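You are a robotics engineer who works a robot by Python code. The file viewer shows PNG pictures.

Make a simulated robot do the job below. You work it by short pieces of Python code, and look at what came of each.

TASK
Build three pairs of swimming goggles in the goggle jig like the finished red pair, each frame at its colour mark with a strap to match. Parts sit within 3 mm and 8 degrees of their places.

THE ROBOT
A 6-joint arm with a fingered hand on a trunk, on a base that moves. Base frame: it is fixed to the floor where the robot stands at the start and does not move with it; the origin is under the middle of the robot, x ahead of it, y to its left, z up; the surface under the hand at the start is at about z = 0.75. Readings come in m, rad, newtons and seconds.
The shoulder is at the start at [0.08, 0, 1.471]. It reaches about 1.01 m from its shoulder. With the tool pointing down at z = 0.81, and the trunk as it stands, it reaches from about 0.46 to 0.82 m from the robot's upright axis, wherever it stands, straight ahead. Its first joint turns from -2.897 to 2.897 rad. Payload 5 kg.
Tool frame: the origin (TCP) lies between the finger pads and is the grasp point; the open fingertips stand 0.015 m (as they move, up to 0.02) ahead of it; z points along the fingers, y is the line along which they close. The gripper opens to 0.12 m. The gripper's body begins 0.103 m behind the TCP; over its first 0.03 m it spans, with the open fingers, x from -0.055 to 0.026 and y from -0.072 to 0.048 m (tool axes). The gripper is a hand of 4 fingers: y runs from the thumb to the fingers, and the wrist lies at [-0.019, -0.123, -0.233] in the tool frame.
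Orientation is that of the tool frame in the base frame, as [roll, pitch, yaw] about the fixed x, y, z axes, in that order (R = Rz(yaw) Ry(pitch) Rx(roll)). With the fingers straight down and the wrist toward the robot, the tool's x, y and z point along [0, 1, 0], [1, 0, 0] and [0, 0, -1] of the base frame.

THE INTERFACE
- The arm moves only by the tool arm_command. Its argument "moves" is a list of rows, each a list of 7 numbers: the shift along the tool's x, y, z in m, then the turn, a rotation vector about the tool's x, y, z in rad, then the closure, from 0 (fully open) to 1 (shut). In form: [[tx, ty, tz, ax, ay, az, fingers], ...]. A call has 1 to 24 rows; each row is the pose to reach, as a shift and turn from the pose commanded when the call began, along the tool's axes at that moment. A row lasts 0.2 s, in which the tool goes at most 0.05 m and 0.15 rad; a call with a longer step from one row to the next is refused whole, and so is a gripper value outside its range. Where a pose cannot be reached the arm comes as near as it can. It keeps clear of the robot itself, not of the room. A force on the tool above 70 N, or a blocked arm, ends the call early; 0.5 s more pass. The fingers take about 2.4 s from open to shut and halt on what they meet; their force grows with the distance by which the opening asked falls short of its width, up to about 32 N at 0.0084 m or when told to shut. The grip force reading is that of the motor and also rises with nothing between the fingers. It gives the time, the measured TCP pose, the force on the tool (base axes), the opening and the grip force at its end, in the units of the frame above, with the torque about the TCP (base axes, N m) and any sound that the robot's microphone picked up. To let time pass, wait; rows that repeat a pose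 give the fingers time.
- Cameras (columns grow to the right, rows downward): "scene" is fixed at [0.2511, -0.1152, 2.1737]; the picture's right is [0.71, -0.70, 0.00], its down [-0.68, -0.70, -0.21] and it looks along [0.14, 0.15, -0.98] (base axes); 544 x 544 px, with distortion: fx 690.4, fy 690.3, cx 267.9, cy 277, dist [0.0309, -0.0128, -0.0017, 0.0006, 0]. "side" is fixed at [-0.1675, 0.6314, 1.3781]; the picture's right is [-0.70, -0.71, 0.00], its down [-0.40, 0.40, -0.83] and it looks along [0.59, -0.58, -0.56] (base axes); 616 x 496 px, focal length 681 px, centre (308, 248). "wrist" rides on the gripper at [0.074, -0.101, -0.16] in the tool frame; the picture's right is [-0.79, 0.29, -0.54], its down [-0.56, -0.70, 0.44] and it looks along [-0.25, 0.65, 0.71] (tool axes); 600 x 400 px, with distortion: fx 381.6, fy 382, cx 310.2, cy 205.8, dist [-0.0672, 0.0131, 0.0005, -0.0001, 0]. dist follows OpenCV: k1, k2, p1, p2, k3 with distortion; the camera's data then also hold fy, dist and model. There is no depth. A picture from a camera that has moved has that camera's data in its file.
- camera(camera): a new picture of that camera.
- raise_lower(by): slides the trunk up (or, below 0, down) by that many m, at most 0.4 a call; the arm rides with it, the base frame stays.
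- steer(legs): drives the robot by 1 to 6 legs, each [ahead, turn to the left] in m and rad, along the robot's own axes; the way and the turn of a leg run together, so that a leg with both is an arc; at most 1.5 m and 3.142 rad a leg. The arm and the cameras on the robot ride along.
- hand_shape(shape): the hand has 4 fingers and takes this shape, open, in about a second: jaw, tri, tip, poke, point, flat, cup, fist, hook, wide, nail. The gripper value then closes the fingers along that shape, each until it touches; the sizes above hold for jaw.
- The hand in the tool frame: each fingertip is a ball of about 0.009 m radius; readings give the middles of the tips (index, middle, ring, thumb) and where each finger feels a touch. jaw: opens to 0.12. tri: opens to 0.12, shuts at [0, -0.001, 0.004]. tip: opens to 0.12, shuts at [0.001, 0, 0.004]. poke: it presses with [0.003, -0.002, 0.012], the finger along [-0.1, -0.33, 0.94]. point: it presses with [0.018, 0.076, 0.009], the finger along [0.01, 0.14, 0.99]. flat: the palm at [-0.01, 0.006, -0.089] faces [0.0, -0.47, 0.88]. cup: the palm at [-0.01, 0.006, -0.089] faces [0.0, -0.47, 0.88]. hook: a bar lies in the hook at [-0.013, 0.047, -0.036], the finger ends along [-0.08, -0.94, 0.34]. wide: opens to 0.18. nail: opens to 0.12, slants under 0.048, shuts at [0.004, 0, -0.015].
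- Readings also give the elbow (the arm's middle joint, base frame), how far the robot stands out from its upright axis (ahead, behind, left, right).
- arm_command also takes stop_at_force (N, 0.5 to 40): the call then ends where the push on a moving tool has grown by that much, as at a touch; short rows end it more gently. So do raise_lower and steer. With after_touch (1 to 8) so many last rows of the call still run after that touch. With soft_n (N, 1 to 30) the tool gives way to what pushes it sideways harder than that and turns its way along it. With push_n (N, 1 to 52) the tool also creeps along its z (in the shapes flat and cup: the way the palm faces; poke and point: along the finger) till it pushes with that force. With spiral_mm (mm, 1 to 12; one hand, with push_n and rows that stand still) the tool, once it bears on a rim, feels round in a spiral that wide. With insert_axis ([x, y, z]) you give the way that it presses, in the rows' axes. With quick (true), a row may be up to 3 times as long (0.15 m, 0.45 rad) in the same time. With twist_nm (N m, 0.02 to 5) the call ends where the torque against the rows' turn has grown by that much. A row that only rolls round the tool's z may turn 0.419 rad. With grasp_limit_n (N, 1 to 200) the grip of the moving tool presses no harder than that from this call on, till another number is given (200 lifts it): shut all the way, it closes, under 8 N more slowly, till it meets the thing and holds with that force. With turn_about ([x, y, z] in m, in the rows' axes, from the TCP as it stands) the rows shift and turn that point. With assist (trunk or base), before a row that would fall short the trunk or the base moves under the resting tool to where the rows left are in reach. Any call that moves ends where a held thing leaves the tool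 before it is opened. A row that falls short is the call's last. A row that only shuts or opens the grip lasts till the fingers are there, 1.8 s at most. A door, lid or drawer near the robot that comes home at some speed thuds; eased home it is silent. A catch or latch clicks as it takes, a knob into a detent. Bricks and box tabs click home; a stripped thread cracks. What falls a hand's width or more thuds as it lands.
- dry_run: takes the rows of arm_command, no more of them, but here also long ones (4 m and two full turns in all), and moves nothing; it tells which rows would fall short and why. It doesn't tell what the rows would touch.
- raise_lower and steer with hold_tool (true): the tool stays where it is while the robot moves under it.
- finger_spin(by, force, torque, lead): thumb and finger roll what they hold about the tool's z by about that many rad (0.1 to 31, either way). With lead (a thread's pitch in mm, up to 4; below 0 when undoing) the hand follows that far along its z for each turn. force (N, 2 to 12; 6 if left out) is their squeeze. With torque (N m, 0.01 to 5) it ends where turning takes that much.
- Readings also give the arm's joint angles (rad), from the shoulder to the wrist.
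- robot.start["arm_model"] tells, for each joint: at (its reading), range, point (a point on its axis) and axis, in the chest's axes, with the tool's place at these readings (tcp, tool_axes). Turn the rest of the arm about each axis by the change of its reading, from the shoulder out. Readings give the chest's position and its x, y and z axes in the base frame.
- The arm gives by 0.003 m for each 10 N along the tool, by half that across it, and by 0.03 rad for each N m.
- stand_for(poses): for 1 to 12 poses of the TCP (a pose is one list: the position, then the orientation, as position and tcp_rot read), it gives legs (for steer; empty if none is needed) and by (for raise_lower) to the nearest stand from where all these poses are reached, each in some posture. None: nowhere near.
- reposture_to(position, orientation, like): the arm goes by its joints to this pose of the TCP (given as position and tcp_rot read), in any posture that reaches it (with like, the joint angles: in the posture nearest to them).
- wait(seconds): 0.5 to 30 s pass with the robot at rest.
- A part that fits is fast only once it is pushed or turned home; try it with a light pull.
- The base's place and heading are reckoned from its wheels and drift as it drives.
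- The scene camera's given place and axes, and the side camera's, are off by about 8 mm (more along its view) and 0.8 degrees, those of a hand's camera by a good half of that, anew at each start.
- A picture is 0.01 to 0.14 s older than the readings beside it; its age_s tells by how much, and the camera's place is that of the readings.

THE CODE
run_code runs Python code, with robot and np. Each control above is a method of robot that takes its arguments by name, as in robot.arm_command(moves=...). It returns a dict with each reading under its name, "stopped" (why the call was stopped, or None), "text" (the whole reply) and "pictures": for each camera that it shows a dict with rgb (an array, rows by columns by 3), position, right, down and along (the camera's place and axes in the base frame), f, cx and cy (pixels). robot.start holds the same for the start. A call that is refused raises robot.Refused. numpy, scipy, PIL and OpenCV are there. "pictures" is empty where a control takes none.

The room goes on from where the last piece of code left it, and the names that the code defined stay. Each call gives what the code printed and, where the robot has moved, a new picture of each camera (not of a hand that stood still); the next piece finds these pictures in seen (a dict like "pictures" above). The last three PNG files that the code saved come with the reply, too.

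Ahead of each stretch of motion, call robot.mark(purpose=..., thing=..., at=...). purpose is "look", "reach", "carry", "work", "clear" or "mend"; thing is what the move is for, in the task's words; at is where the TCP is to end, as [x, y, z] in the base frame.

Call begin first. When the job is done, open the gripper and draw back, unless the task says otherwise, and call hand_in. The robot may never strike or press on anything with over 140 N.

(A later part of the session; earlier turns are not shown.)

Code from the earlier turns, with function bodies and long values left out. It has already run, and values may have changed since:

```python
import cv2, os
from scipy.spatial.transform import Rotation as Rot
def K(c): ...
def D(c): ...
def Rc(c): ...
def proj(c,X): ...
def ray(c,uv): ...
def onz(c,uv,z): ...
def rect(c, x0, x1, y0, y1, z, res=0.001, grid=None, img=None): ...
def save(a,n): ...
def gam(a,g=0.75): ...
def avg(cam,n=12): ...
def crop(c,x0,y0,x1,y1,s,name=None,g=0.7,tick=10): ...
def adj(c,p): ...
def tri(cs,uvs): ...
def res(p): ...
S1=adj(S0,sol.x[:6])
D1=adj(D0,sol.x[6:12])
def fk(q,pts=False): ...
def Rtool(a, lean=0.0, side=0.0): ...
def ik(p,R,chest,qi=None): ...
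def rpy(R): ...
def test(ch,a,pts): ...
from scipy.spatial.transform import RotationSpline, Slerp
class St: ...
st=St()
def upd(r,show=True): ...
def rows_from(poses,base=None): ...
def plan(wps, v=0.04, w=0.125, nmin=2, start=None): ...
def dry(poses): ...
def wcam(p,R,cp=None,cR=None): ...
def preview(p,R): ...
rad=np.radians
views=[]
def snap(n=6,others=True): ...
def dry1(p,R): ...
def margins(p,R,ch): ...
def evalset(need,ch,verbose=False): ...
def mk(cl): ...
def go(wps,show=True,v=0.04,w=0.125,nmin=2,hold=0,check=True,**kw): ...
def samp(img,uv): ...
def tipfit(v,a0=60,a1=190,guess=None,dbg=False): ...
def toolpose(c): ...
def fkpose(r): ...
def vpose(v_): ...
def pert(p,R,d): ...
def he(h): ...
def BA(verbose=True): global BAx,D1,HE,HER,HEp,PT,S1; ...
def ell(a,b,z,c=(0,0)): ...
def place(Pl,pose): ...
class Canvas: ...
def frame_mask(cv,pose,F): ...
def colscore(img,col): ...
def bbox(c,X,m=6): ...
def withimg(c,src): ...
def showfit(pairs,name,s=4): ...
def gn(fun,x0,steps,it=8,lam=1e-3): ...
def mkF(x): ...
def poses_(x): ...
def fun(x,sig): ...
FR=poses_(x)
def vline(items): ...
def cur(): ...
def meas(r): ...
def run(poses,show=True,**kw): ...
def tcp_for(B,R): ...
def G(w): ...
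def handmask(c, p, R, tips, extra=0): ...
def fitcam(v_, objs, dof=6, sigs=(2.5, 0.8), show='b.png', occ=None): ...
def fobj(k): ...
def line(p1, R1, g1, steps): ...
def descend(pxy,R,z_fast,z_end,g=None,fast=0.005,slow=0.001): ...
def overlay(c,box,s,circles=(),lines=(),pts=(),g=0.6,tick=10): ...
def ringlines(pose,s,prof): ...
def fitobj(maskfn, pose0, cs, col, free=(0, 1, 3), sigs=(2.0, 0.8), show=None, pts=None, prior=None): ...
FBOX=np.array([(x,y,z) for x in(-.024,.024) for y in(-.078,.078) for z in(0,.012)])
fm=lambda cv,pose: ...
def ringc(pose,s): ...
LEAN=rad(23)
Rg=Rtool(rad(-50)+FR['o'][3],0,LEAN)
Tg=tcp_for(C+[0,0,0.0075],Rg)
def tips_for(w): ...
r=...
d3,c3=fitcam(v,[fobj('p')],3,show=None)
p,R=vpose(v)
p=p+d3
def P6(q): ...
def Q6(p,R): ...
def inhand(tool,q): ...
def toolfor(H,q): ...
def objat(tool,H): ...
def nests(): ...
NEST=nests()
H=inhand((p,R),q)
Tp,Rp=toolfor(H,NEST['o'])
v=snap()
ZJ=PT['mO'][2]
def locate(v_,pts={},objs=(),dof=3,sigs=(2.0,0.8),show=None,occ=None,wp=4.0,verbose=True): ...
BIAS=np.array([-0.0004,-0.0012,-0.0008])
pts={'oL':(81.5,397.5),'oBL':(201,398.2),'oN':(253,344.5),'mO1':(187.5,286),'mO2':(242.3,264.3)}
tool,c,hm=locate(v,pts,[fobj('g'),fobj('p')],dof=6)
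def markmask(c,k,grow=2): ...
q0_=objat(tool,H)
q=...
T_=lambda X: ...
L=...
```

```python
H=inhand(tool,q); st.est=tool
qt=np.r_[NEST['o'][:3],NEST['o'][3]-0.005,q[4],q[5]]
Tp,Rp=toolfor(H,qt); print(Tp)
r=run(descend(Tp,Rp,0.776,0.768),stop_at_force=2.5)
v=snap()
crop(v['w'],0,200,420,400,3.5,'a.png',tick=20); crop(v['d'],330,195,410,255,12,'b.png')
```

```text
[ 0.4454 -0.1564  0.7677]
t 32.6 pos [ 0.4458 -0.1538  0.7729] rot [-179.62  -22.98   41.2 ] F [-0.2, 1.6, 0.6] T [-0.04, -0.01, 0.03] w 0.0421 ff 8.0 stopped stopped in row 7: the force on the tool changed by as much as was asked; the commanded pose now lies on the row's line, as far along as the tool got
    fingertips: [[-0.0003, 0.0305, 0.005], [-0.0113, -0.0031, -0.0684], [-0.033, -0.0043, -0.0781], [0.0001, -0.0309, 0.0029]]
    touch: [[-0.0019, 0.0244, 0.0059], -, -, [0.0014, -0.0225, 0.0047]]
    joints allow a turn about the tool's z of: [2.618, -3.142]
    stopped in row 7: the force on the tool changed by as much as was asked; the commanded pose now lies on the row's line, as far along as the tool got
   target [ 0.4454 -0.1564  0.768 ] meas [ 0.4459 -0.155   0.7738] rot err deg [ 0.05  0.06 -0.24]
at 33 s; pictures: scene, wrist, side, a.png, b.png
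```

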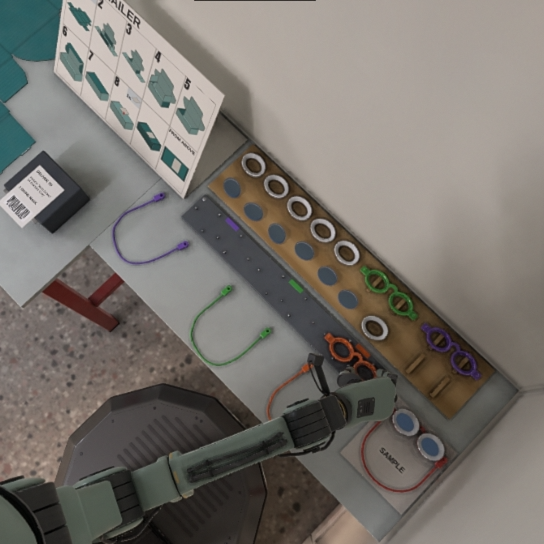

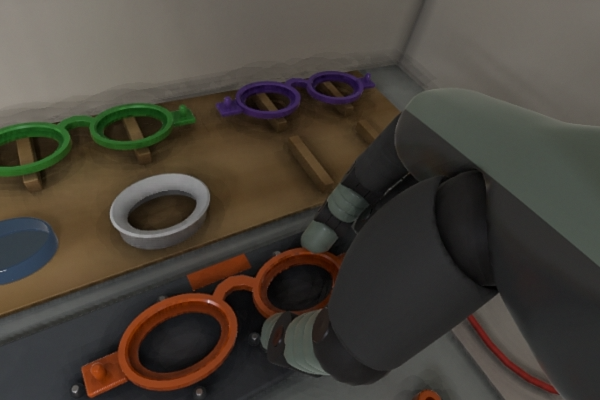

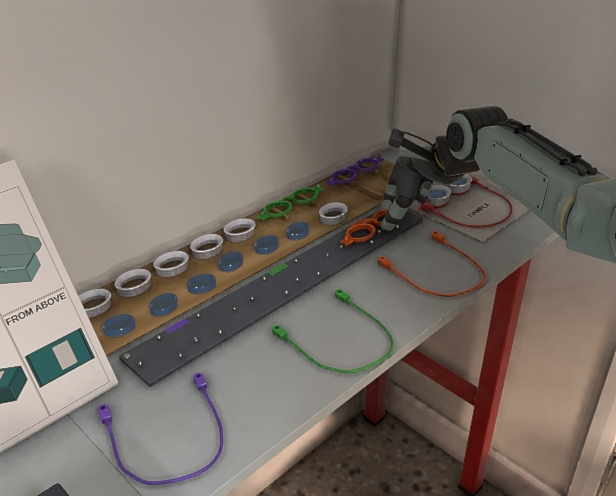

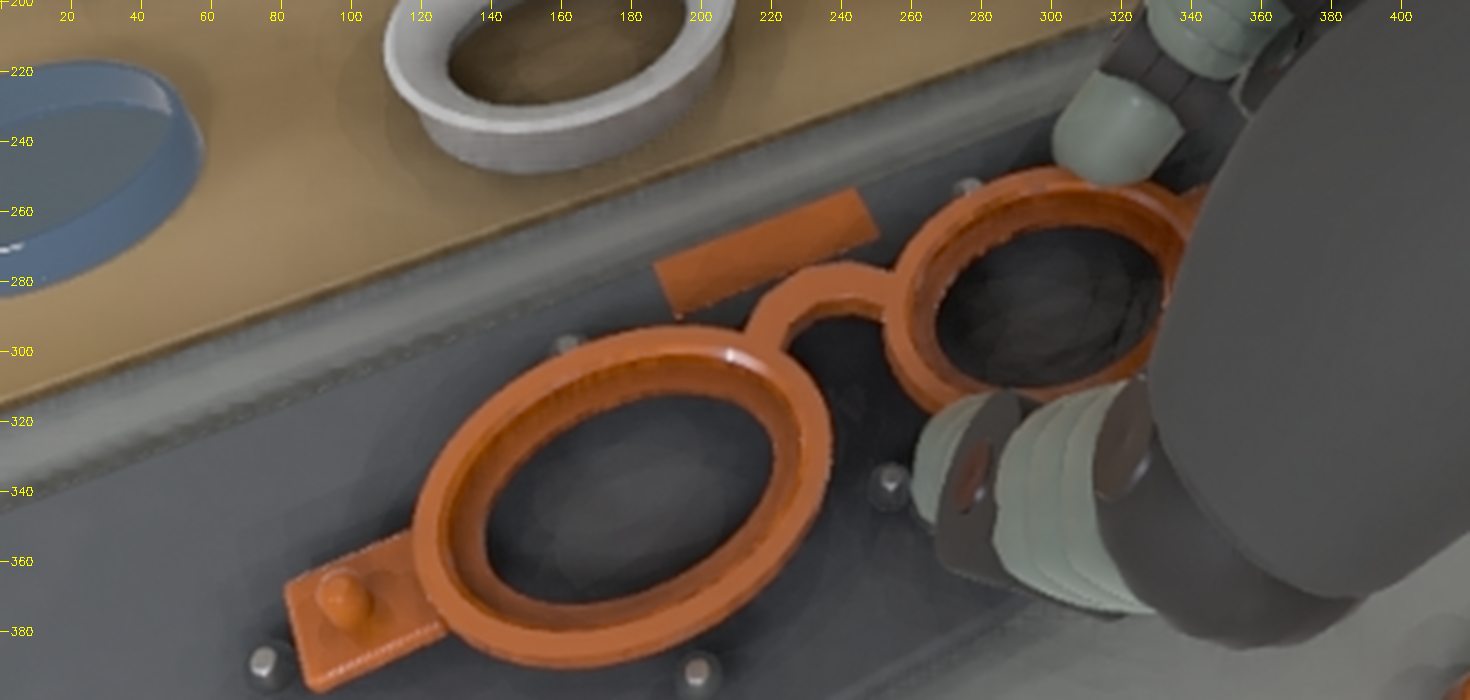

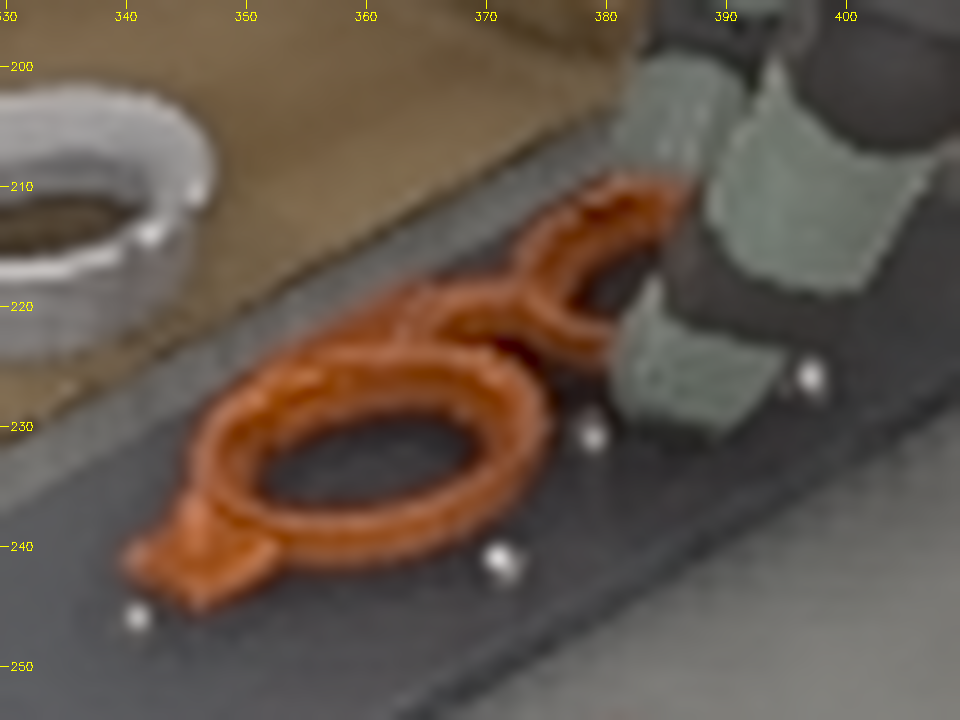

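```python
pts={'oL':(74.6,388.8),'oBL':(198.7,391.3),'oN':(254.2,337.5),'mO1':(186.5,275.7),'mO2':(243.7,253.3),'mO3':(251,266.3),'mO4':(193.7,290)}
tool,c,hm=locate(v,pts,dof=3)
q=fitobj(fm,objat(tool,H),[(c,np.maximum(hm,markmask(c,'o')))],'o',free=range(6),pts=FBOX,prior=[.001,.001,.0005,.02,.02,.02]); print(q,np.degrees(q[3:]),'rel',q[:4]-NEST['o'])
assert np.abs(q[:2]-NEST['o'][:2]).max()<0.0015 and abs(q[3]-NEST['o'][3])<0.02
st.est=(tool[0],st.est[1]); p,R=cur()
robot.mark(purpose='clear',thing='orange frame',at=list(p+[0,0,0.03]))
r=run([(p,R,G(0.050)),(p+[0,0,0.001],R,G(0.056)),(p+[0,0,0.005],R,G(0.058)),(p+[0,0,0.016],R,G(0.058)),(p+[0,0,0.026],R,G(0.058))])
v=snap()
crop(v['w'],0,200,420,400,3.5,'a.png',tick=20); crop(v['d'],330,195,410,255,12,'b.png')
```

```text
locate d [-0.0006  0.0001  0.0004] tool [ 0.4449 -0.1565  0.7737] pt res [[1.2, 1.0], [0.7, 0.6], [-0.2, -1.0], [-1.2, -0.9], [0.0, -0.7], [0.5, 0.4], [-1.4, 0.4]]
[ 0.4469 -0.1236  0.7615 -0.0127 -0.0208 -0.0226] [-0.7252 -1.194  -1.2922] rel [-0.0002 -0.0003  0.006  -0.0088]
t 35.1 pos [ 0.4464 -0.1562  0.7991] rot [-179.62  -22.98   41.2 ] F [-0.1, -1.1, 1.0] T [-0.02, 0.02, 0.0] w 0.0584 ff 0.1 stopped None
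    fingertips: [[-0.0002, 0.038, 0.0055], [-0.0116, -0.0035, -0.056], [-0.0326, -0.0082, -0.0648], [-0.0001, -0.0387, 0.0032]]
    joints allow a turn about the tool's z of: [2.618, -3.142]
   target [ 0.4449 -0.1565  0.7997] meas [ 0.4456 -0.1558  0.7998] rot err deg [-0.06  0.04 -0.  ]
at 35 s; pictures: scene, wrist, side, a.png, b.png
```

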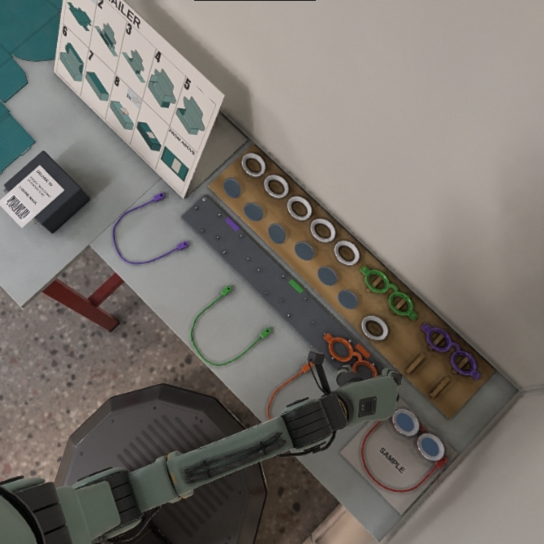

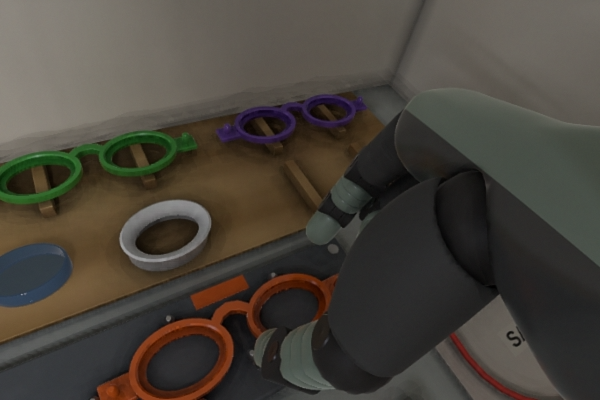

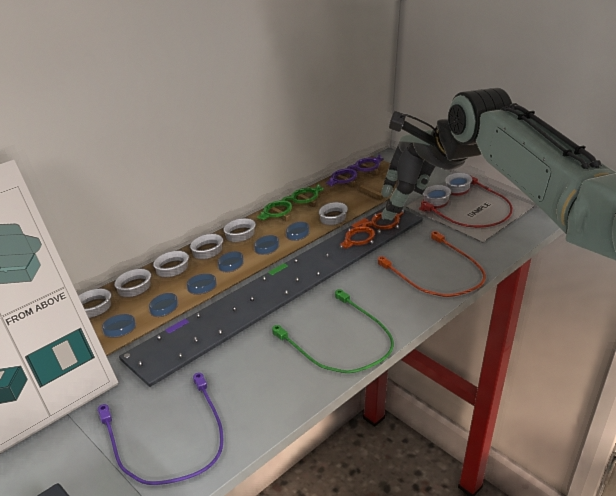

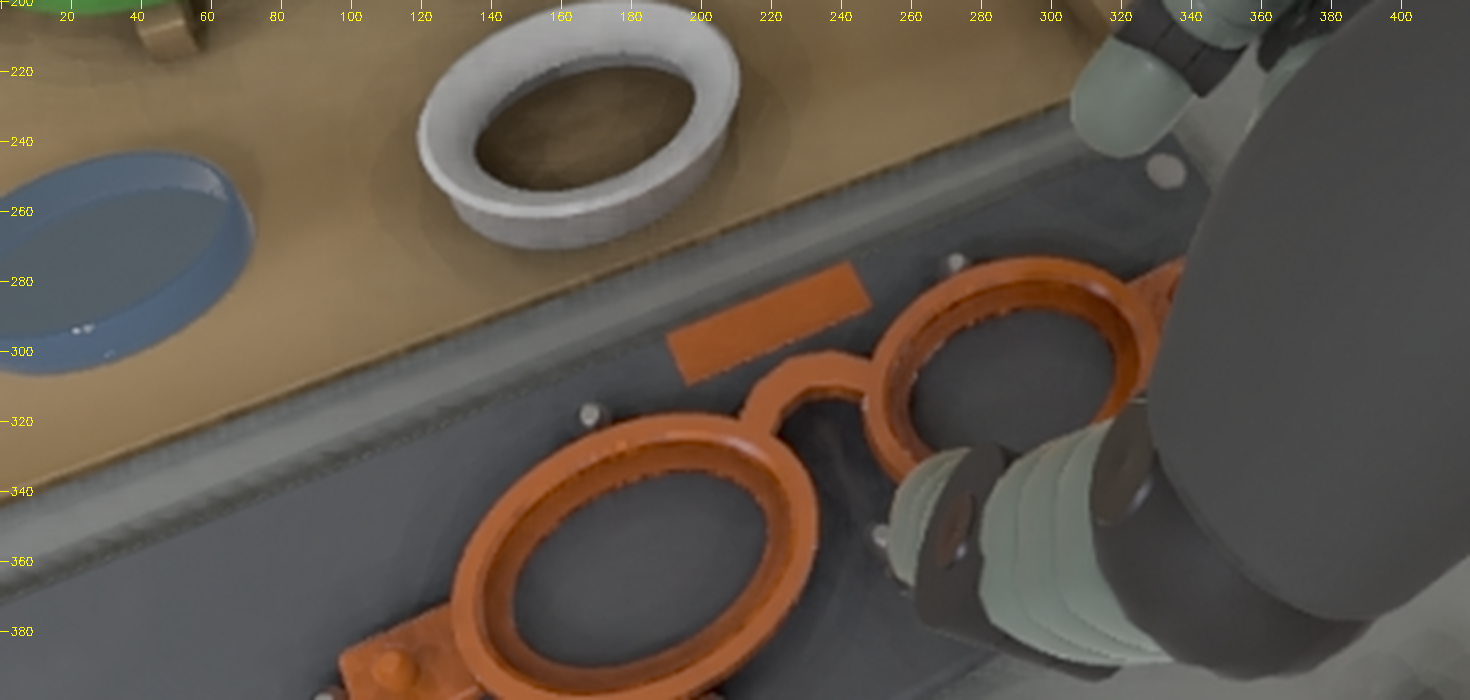

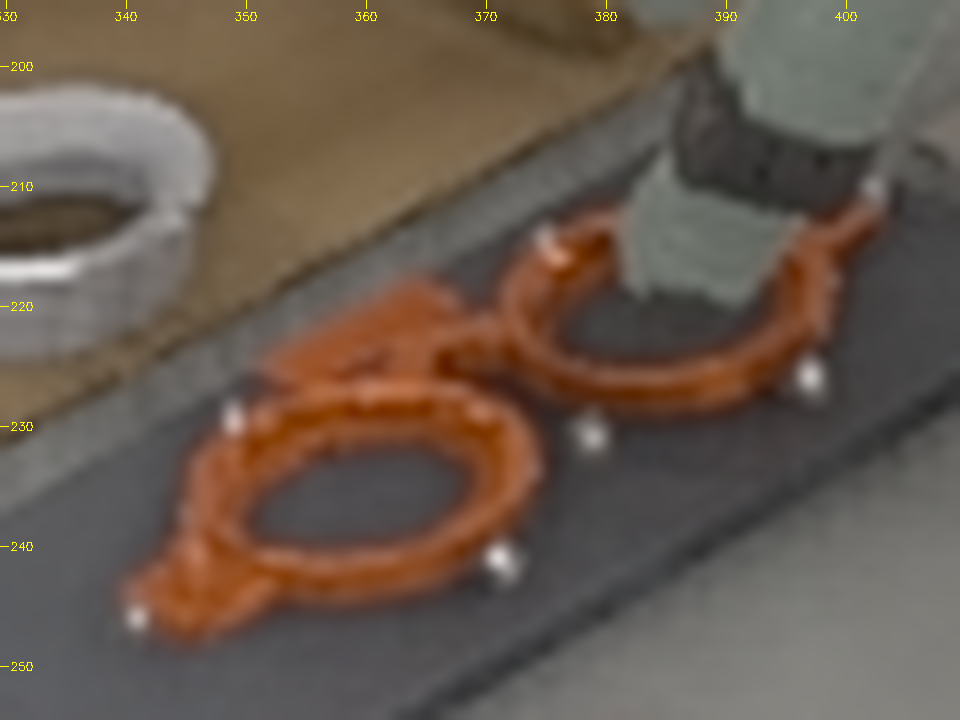

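```python
pts={'oTL':(168.2,318),'oTR':(273,274.4),'scrR':(333,248.3),'mO1':(190,295.3),'mO2':(242.7,274.2),'mO3':(249,286.5),'mO4':(196.2,310)}
tool,c,hm=locate(v,pts,dof=3)
q=fitobj(fm,NEST['o'],[(c,np.maximum(hm,markmask(c,'o')))],'o',free=(0,1,2,3),pts=FBOX); print(q,'rel',q[:4]-NEST['o']); FR['o']=list(q[:4])
st.est=(tool[0],st.est[1])
def frame_pre(k):
    Rg=Rtool(rad(-51)+FR[k][3],0,LEAN); Tg=tcp_for(ringc(FR[k],-1)+[0,0,0.0072],Rg); return Tg,Rg
Tg,Rg=frame_pre('p'); print(Tg)
robot.mark(purpose='reach',thing='purple frame',at=list(Tg))
p,R=cur()
go([(p+[0.03,-0.02,0.012],Rg,None),(Tg+[-0.025,0.008,0.034],Rg,None),(Tg+[-0.005,0,0.017],Rg,None)],v=0.035)
v=snap()
tool,c,hm=locate(v,{},[fobj('p'),fobj('g')],show='c.png'); print(tool[0]-Tg)
balls=[(tool[0]+tool[1]@t,0.009) for t in v['tips'][[0,3]]]; print(balls)
save(overlay(withimg(S1,v['s']),(420,330,530,440),10,balls,[[(0.643,-0.2,z),(0.643,-0.4,z)] for z in(0.785,0.85)]),'a.png')
```

```text
locate d [0.0002 0.0014 0.0004] tool [ 0.4448 -0.1556  0.7996] pt res [[0.7, 0.4], [0.6, 0.1], [-0.4, -0.3], [-0.8, -0.1], [-0.2, -0.5], [0.5, 0.5], [-0.5, -0.2]]
[ 0.4467 -0.1219  0.7583  0.0124  0.      0.    ] rel [-0.0004  0.0015  0.0027  0.0163]
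[ 0.5989 -0.2835  0.772 ]
t 37.0 pos [ 0.595  -0.2811  0.7871] rot [-179.97  -22.57   39.25] F [-0.1, -1.1, 0.1] T [0.02, 0.0, 0.0] w 0.0584 ff 0.0 stopped None
    fingertips: [[-0.0002, 0.038, 0.0055], [-0.0116, -0.0035, -0.056], [-0.0326, -0.0082, -0.0648], [-0.0001, -0.0387, 0.0032]]
    joints allow a turn about the tool's z of: [1.222, -1.047]
   target [ 0.5939 -0.2835  0.789 ] meas [ 0.5949 -0.2821  0.7881] rot err deg [-0.26  0.3   0.36]
locate d [-0.0005 -0.0005 -0.0012] tool [ 0.5937 -0.2845  0.7867] pt res 
[-0.0052 -0.001   0.0147]
[(array([ 0.6192, -0.3127,  0.7816]), 0.009), (array([ 0.5702, -0.2538,  0.7837]), 0.009)]
at 37 s; pictures: scene, wrist, side, c.png, a.png
```

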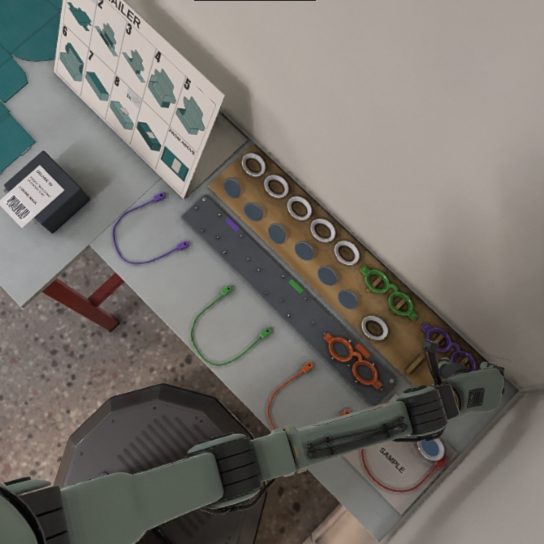

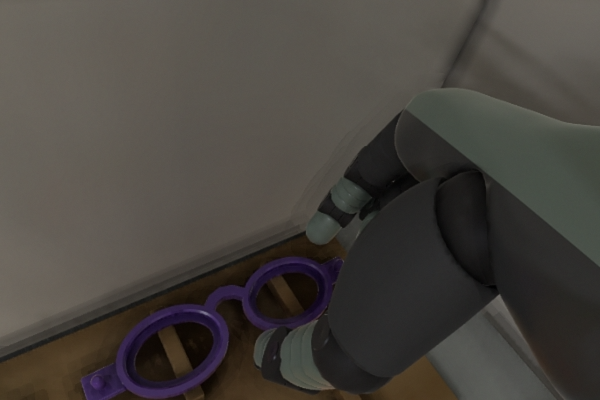

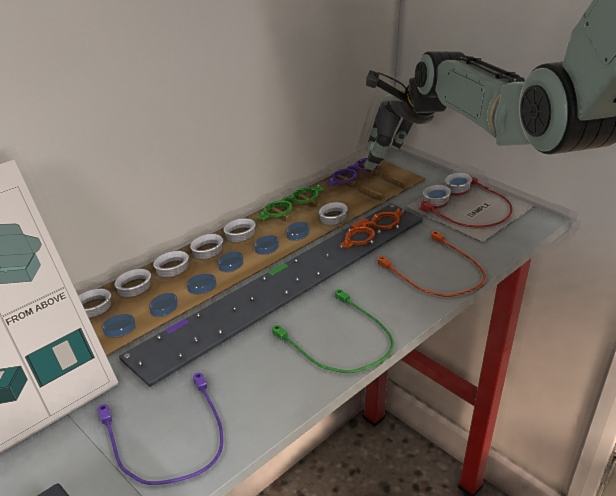

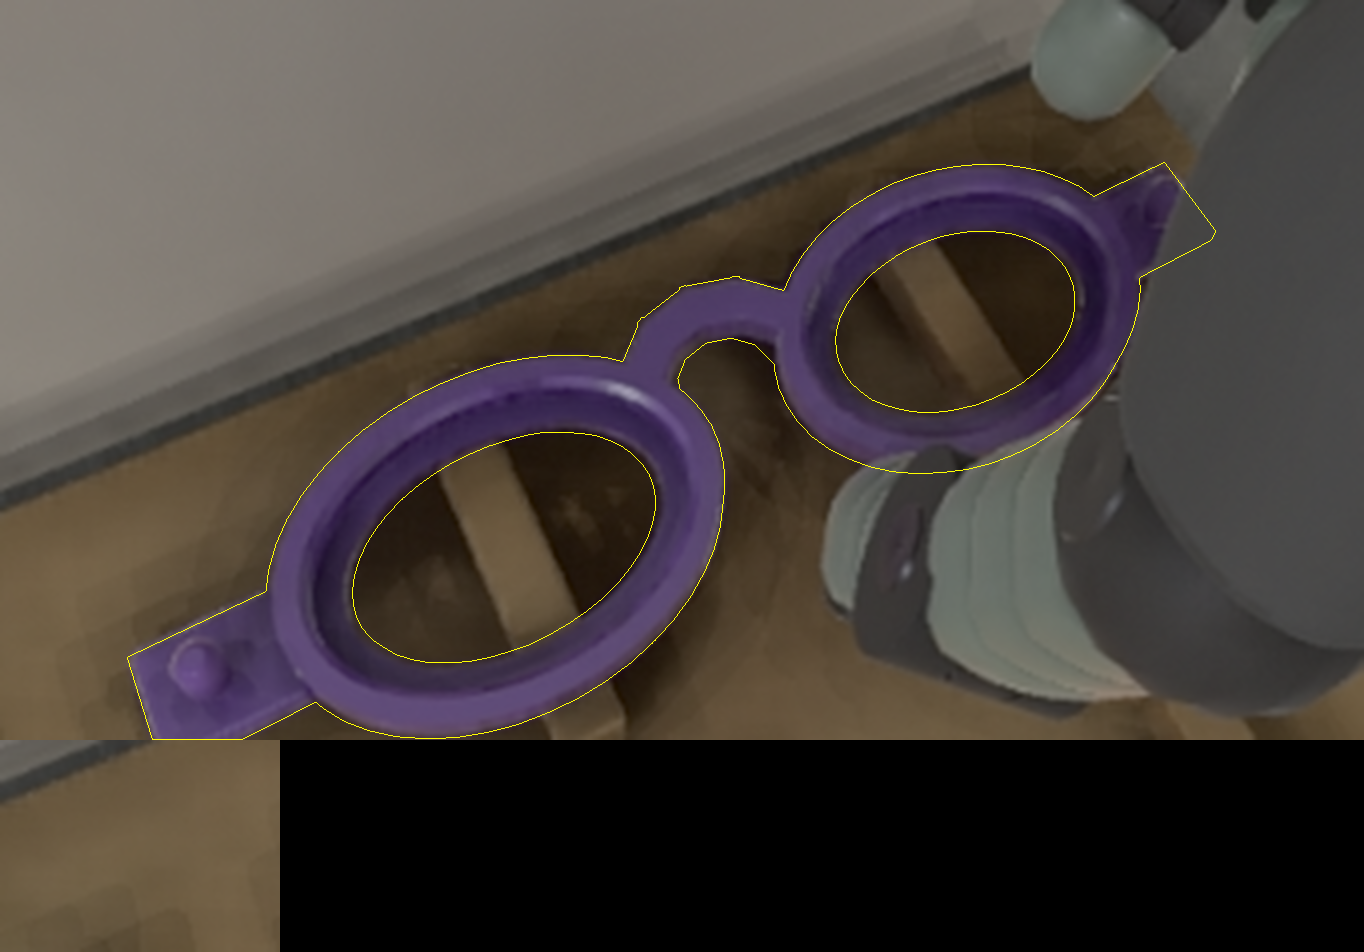

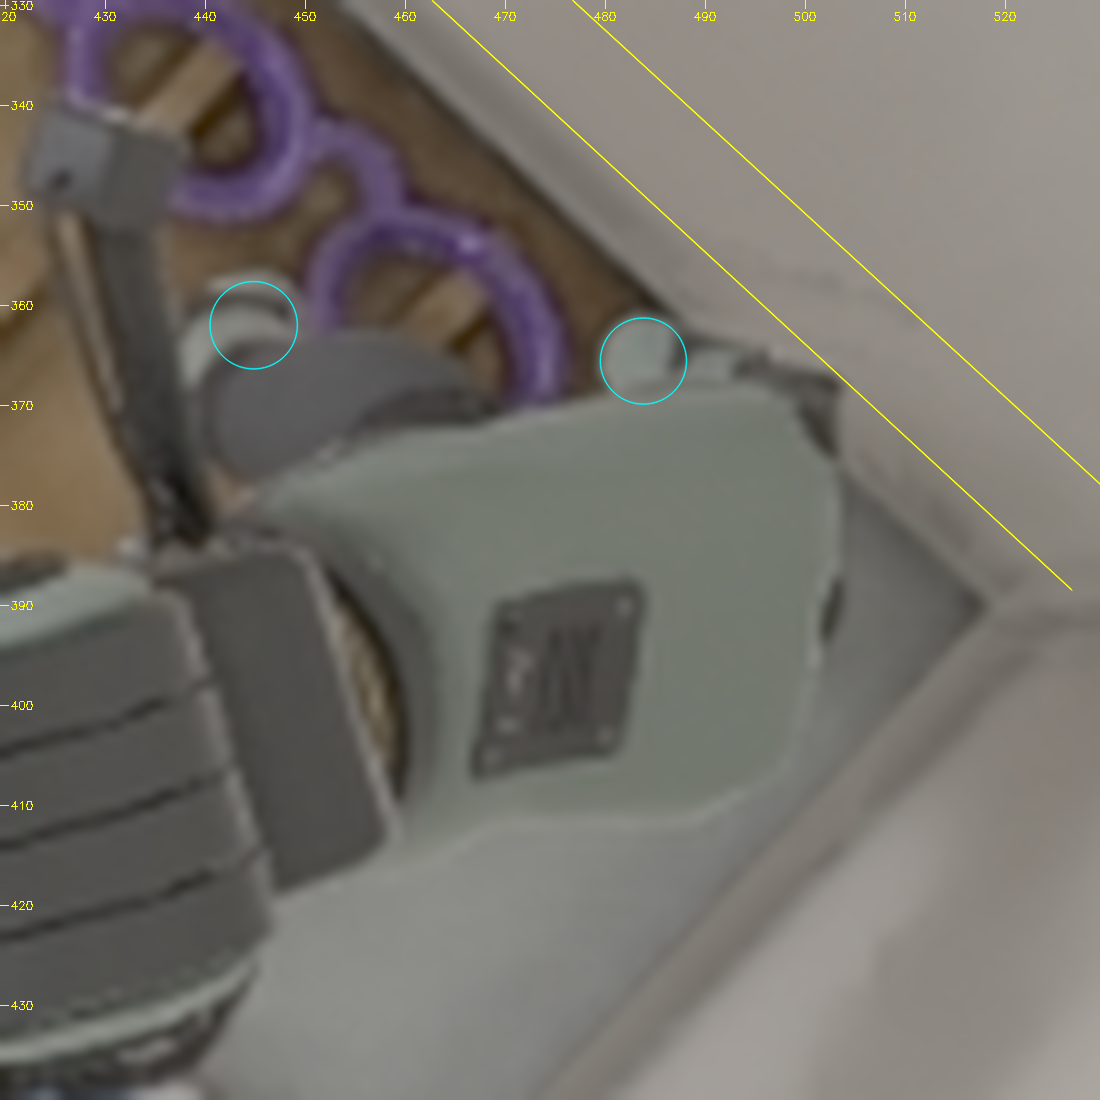

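```python
def settle_est(tool): st.est=(tool[0].copy(),st.est[1])
def grip_at(Tg,Rg,force=8,fr=(0.3,0.58,0.82,0.95,1.0),guard=4):
    p0,R0=cur(); sl=Slerp([0,1],Rot.from_matrix([R0,Rg])); poses=[]
    for s in fr:
        sx=min(1,s*1.7); poses.append((np.r_[p0[:2]+(Tg[:2]-p0[:2])*sx,p0[2]+(Tg[2]-p0[2])*s],sl(sx).as_matrix(),st.g))
    r=run(poses,stop_at_force=guard)
    if r['stopped'] is not None: raise RuntimeError('touched on the way down')
    st.est=(Tg.copy(),Rg); r=run([(Tg,Rg,1.0)]*2,grasp_limit_n=force); st.est=(Tg.copy(),Rg); return r
settle_est(tool)
r=grip_at(Tg,Rg)
assert 0.036<r['gripper_width']<0.047
v=snap(others=False)
p,R=vpose(v); p=0.5*(p+BIAS)+0.5*Tg; R=Rot.from_matrix([R,Rg]).mean().as_matrix()
c=withimg(wcam(p,R,HEp,HER),v['w']); hm=handmask(None,None,None,v['tips'])
q=fitobj(fm,FR['p'],[(c,hm)],'p',pts=FBOX,show='b.png'); print(q,np.degrees(q[3]))
H=inhand((p,R),q); st.est=(p,R)
Tp,Rp=toolfor(H,NEST['p']); print(Tp)
robot.mark(purpose='carry',thing='purple frame',at=list(Tp))
go([(p+[-0.002,0,0.014],R,1),(p+[-0.025,0.02,0.040],R,1),((0.49,-0.05,0.825),Rp,1),(Tp+[0.003,-0.04,0.04],Rp,1),(Tp+[0,0,0.016],Rp,1)],v=0.042)
v=snap()
crop(v['w'],0,200,420,400,3.5,'a.png',tick=20)
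```

```text
t 38.3 pos [ 0.6015 -0.2808  0.7745] rot [-179.97  -23.03   39.19] F [0.0, 0.1, 1.0] T [0.02, 0.0, 0.0] w 0.0584 ff 0.2 stopped None
    fingertips: [[-0.0002, 0.038, 0.0055], [-0.0116, -0.0035, -0.056], [-0.0326, -0.0082, -0.0648], [-0.0001, -0.0387, 0.0032]]
    joints allow a turn about the tool's z of: [1.047, -0.873]
   target [ 0.5989 -0.2835  0.772 ] meas [ 0.6012 -0.2812  0.7746] rot err deg [ 0.07 -0.12  0.32]
t 40.0 pos [ 0.6012 -0.2809  0.7749] rot [-179.97  -23.03   39.19] F [0.2, 0.0, 0.6] T [0.0, -0.01, 0.0] w 0.04 ff 8.1 stopped None
    mean force: [-0.1, -0.01, -0.05]
    fingertips: [[-0.0003, 0.029, 0.0054], [-0.0109, -0.0039, -0.0651], [-0.0322, -0.0087, -0.0728], [0.0013, -0.0315, 0.0044]]
    touch: [[-0.0009, 0.0223, 0.0055], -, -, [0.0005, -0.025, 0.006]]
    joints allow a turn about the tool's z of: [1.047, -0.873]
   target [ 0.5989 -0.2835  0.772 ] meas [ 0.601  -0.2813  0.775 ] rot err deg [ 0.06 -0.12  0.32]
[ 0.6009 -0.25    0.7612 -0.0314  0.      0.    ] -1.7982022027954685
[0.4476 0.2243 0.7668]
t 43.8 pos [0.4503 0.2262 0.7844] rot [179.97 -23.09  40.39] F [0.3, -0.8, -0.1] T [-0.03, -0.01, -0.01] w 0.0417 ff 8.0 stopped None
    fingertips: [[-0.0003, 0.029, 0.0054], [-0.011, -0.0031, -0.0701], [-0.0332, -0.0051, -0.0781], [0.0006, -0.0325, 0.0028]]
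    touch: [[-0.0013, 0.0228, 0.0047], -, -, [0.0009, -0.0243, 0.0055]]
    joints allow a turn about the tool's z of: [1.571, -0.873]
   target [0.4476 0.2243 0.7828] meas [0.4499 0.2262 0.7838] rot err deg [-0.05  0.02 -0.17]
at 44 s; pictures: scene, wrist, side, b.png, a.png
```

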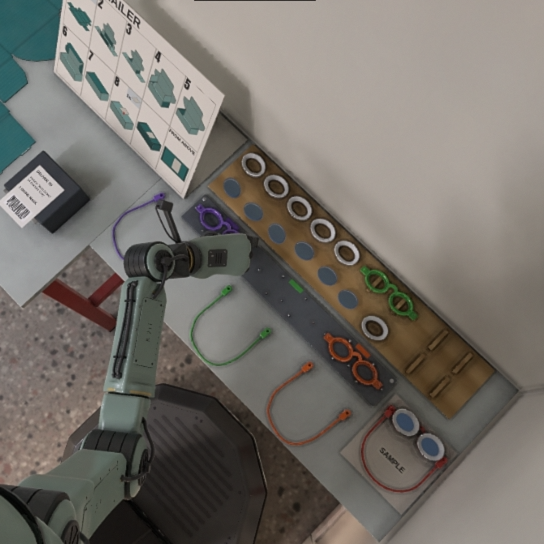

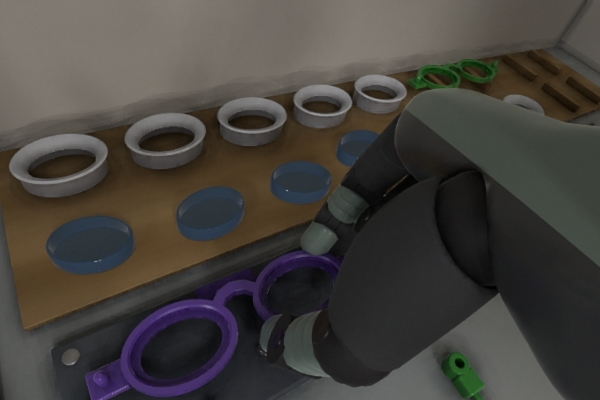

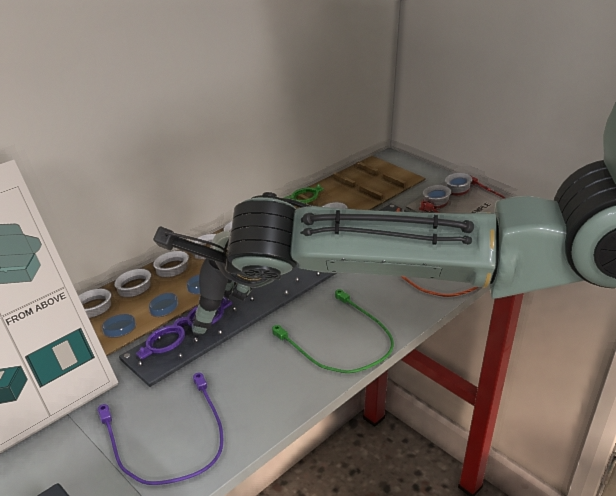

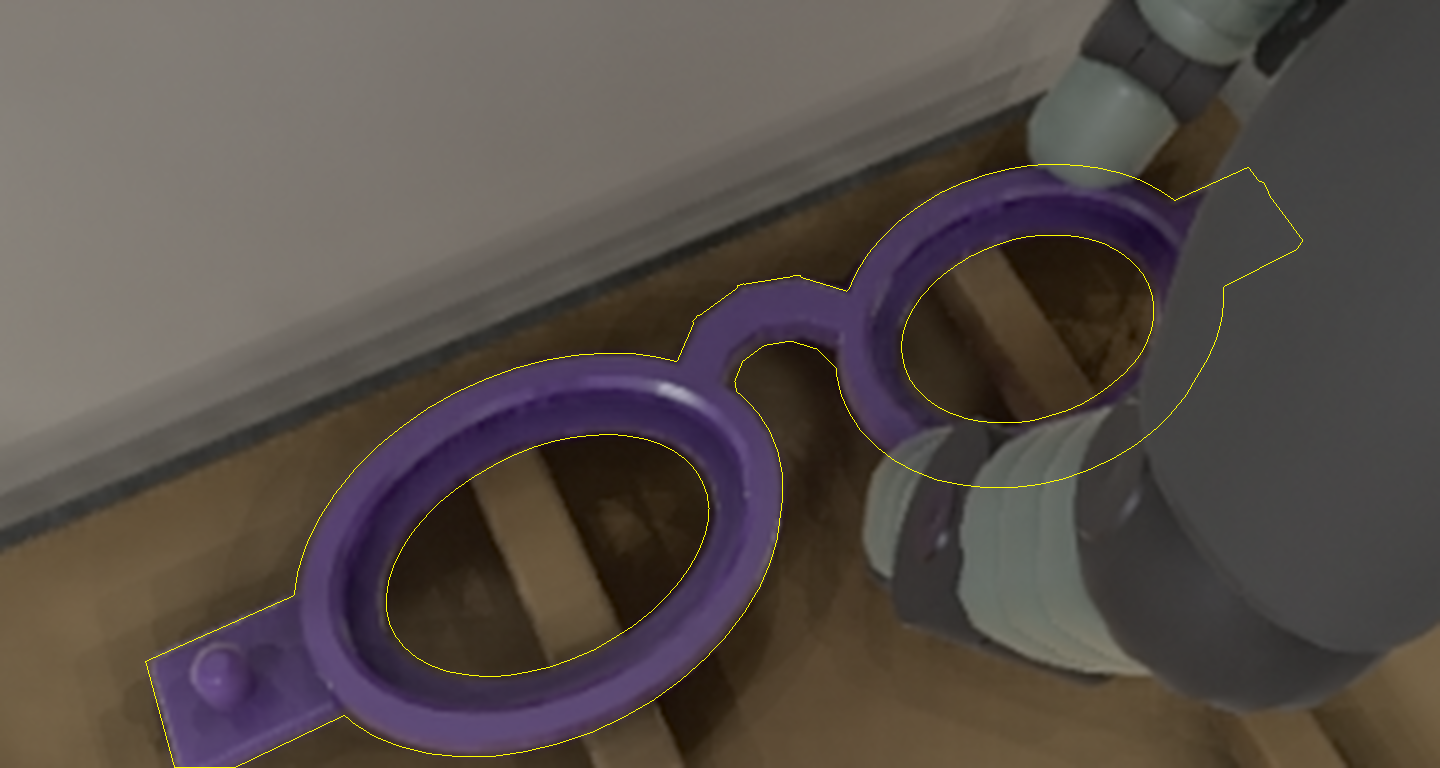

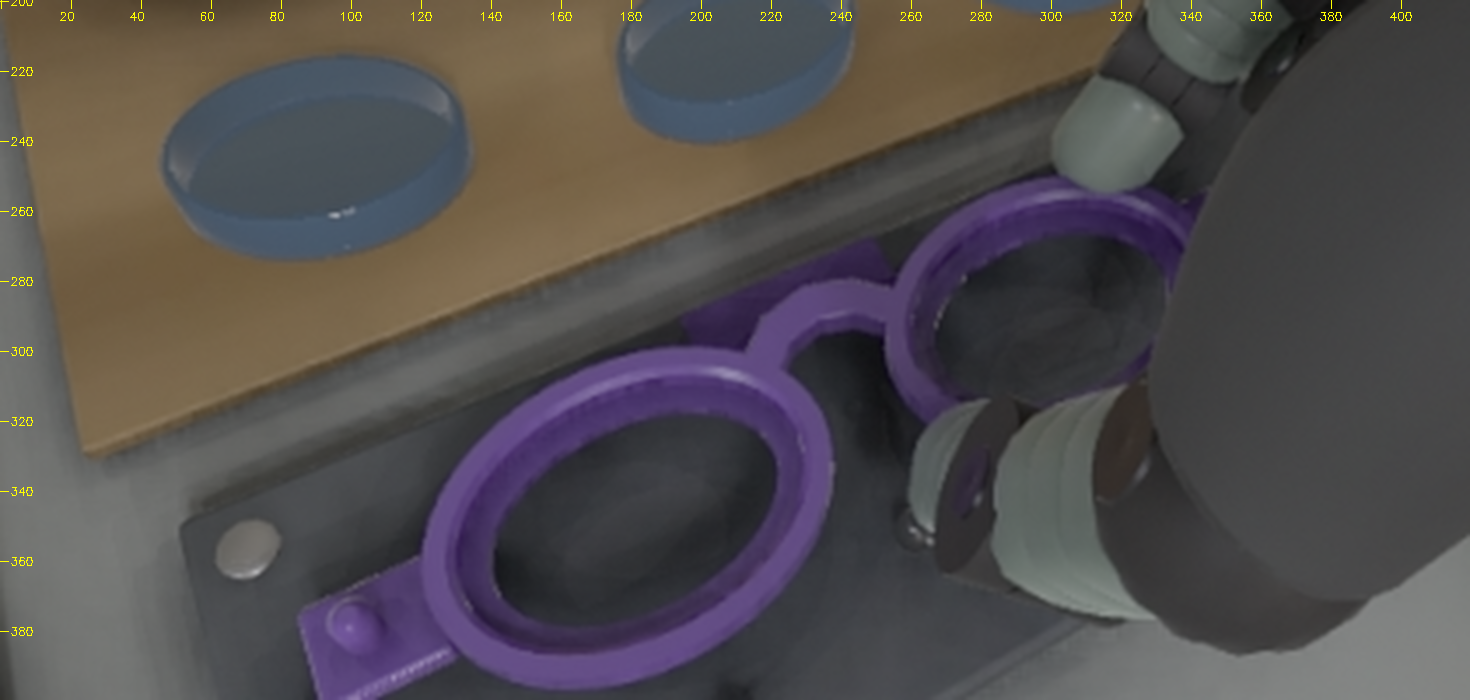

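```python
def colscore(img,col):
    f=img.astype(np.float32)+6; s=f.sum(-1); r,g,b=f[...,0]/s,f[...,1]/s,f[...,2]/s
    if col=='g': return np.clip((g-np.maximum(r,b)-0.005)/0.12,0,1)
    if col=='p': return np.clip((b-g-0.012)/0.12,0,1)
    if col=='o': return np.clip((r-g-0.13)/0.14,0,1)
    if col=='oj': return np.clip((r-g-0.02)/0.22,0,1)
def vres(m,sc,wt,sg):
    m=cv2.GaussianBlur(m,(0,0),0.7); e=np.hypot(*np.gradient(m))
    bl=lambda a:cv2.GaussianBlur((a*wt).astype(np.float32),(0,0),sg).ravel()
    y=bl(sc-m); B=np.stack([bl(e),bl(m),bl(np.ones_like(m))],1).astype(float)
    co=np.linalg.solve(B.T@B+np.diag([0.02,0.15,0.01])*np.diag(B.T@B)+1e-6*np.eye(3),B.T@y)
    return y-B@co
def fitobj(maskfn,pose0,cs,col,free=(0,1,3),sigs=(2.0,0.7),show=None,pts=None,prior=None):
    pose0=np.r_[pose0,np.zeros(6-len(pose0))]; free=list(free)
    def full(x): q=pose0.copy(); q[free]=x; return q
    its=[]
    for c,oc in cs:
        b=bbox(c,place(pts,P6(pose0)),8)
        if b[2]-b[0]<4 or b[3]-b[1]<4: continue
        sc=(colscore(c['rgbf'],col) if isinstance(col,str) else col(c))[b[1]:b[3],b[0]:b[2]]
        its.append((Canvas(c,b),sc,np.ones_like(sc) if oc is None else 1.-oc[b[1]:b[3],b[0]:b[2]]))
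    pr=np.array([.01,.01,.01,.2,.2,.2] if prior is None else prior)[free]
    f=lambda x,sg:np.concatenate([vres(cv.down(maskfn(cv,P6(full(x)))),sc,wt,sg) for cv,sc,wt in its]+[(x-pose0[free])/pr])
    x=pose0[free]
    for sg in sigs: x,c_=gn(lambda x:f(x,sg),x,np.array([.0003,.0003,.0003,.01,.01,.01])[free],6)
    if show: showfit([(cv,maskfn(cv,P6(full(x)))) for cv,_,_ in its],show)
    return full(x)
def armmask(c,tool,r=None):
    # rough mask of the hand in a fixed camera
    p,R=tool; m=np.zeros(c['rgb'].shape[:2],np.uint8); tips=np.array(st.r['fingertips'])
    segs=[(tips[0],tips[0]*[1,.5,1]+[0,.03,-.06],.011),(tips[0]*[1,.5,1]+[0,.03,-.06],[.008,.03,-.11],.015),(tips[3]+[0,0,.003],tips[3]+[0,-.012,-.04],.015),(tips[3]+[0,-.012,-.04],[0,-.045,-.11],.022),
          ([-.015,.015,-.06],[-.035,.015,-.07],.028),([0,.01,-.115],[-.03,.01,-.115],.04),([-.015,0,-.125],[-.019,-.123,-.233],.052),([.074,-.101,-.16],[0,-.1,-.19],.022)]
    segs=[(p+R@np.array(a),p+R@np.array(b),rr) for a,b,rr in segs]+[(p+R@np.array([-.019,-.123,-.233]),np.array(st.r['elbow'])+[0,0,.03],.065)]
    for a,b,rr in segs:
        for s in np.linspace(0,1,25):
            X=a+(b-a)*s; u=proj(c,X); cv2.circle(m,(int(round(u[0])),int(round(u[1]))),int(round(rr*c['f']/np.linalg.norm(X-c['position']))),1,-1)
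    return m
def fixedcams(v_,tool,k=None):
    out=[]
    for c in (withimg(S1,v_['s']),withimg(D1,v_['d'])):
        m=armmask(c,tool)
        if k: m=np.maximum(m,markmask(c,k,1))
        out.append((c,m))
    return out
pts={'scrL':(70.4,356.4),'pN':(261,350.5),'mP1':(194.3,290),'mP2':(249,267.3),'hGL':(460,363.5)}
tool,c,hm=locate(v,pts,dof=3)
q=fitobj(fm,objat(tool,H),[(c,np.maximum(hm,markmask(c,'p')))]+fixedcams(v,tool,'p'),'p',free=range(6),pts=FBOX,show='a.png',prior=[.002,.002,.001,.03,.03,.03]); print(q,np.degrees(q[3:]),'rel',q[:4]-NEST['p'])
qo=fitobj(fm,NEST['o'],fixedcams(views[-3],views[-3]['tool'],'o')[1:]+fixedcams(v,tool,'o')[:1],'oj',free=(0,1,2,3),pts=FBOX,show='b.png'); print('orange',qo[:4]-NEST['o'])
```

```text
locate d [0.0017 0.0024 0.0015] tool [0.4504 0.227  0.784 ] pt res [[-0.2, 0.6], [0.8, -0.7], [-0.6, 0.7], [-0.5, 0.2], [0.2, -0.9]]
[ 0.4512  0.26    0.7702 -0.0178 -0.0538  0.0094] [-1.0192 -3.0818  0.5387] rel [ 0.0029  0.0023  0.0147 -0.0139]
orange [0.0005 0.0004 0.0006 0.0136]
at 44 s; pictures: a.png, b.png
```

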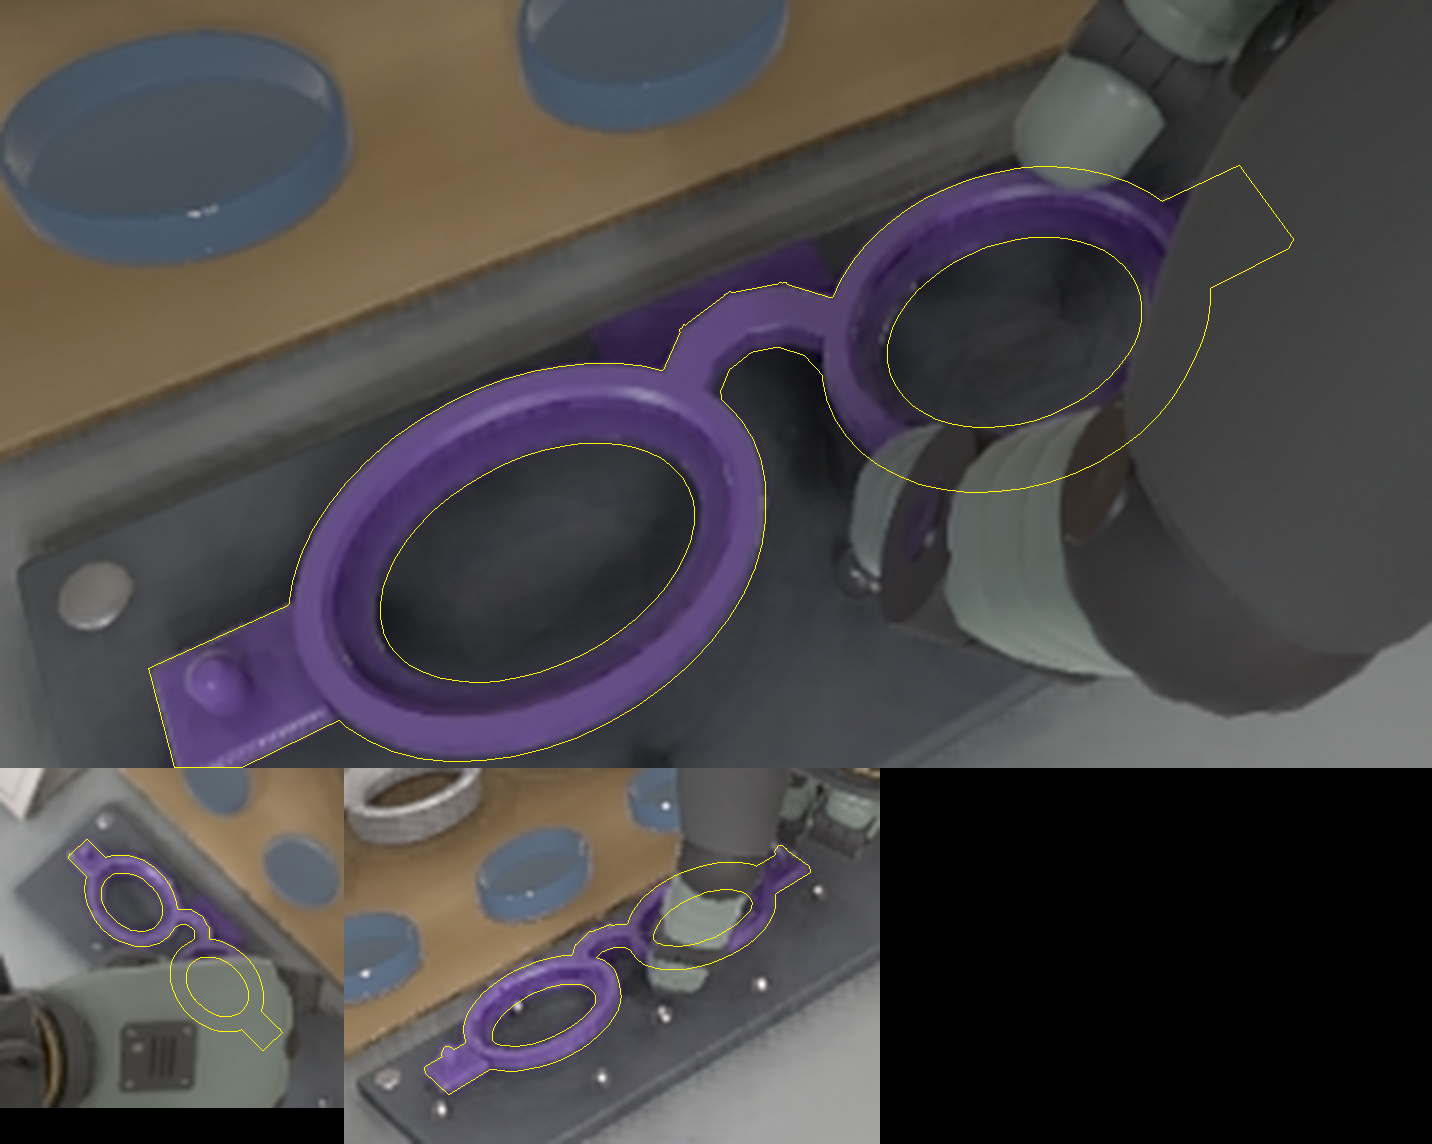

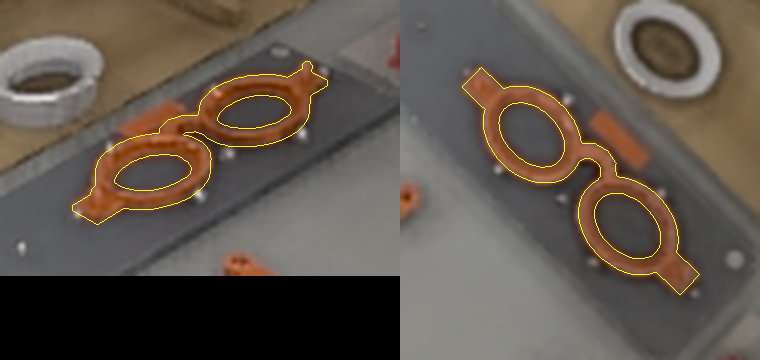

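```python
def lower_frame(k,tool,q):
    H=inhand(tool,q); st.est=(tool[0].copy(),tool[1].copy())
    Tp,Rp=toolfor(H,np.r_[NEST[k][:3],NEST[k][3],q[4],q[5]]); print(Tp)
    r=run(descend(Tp,Rp,0.7765,0.769,fast=0.003),stop_at_force=2.5); return H
H=lower_frame('p',tool,q)
v=snap()
crop(v['w'],0,200,420,400,3.5,'a.png',tick=20)
```

```text
[0.448  0.2247 0.7694]
t 45.9 pos [0.4466 0.2233 0.7744] rot [179.97 -22.92  41.42] F [0.5, 0.1, 0.0] T [0.03, -0.02, -0.05] w 0.0416 ff 8.4 stopped stopped in row 8: the force on the tool changed by as much as was asked; the commanded pose now lies on the row's line, as far along as the tool got
    fingertips: [[-0.0003, 0.029, 0.0054], [-0.011, -0.0031, -0.0701], [-0.0332, -0.0051, -0.0781], [0.0006, -0.0325, 0.0028]]
    touch: [[-0.0006, 0.0232, 0.0059], -, -, [0.0003, -0.0247, 0.0078]]
    joints allow a turn about the tool's z of: [1.571, -0.873]
    stopped in row 8: the force on the tool changed by as much as was asked; the commanded pose now lies on the row's line, as far along as the tool got
   target [0.448  0.2247 0.769 ] meas [0.4467 0.2233 0.7741] rot err deg [-0.01  0.05  0.21]
at 46 s; pictures: scene, wrist, side, a.png
```

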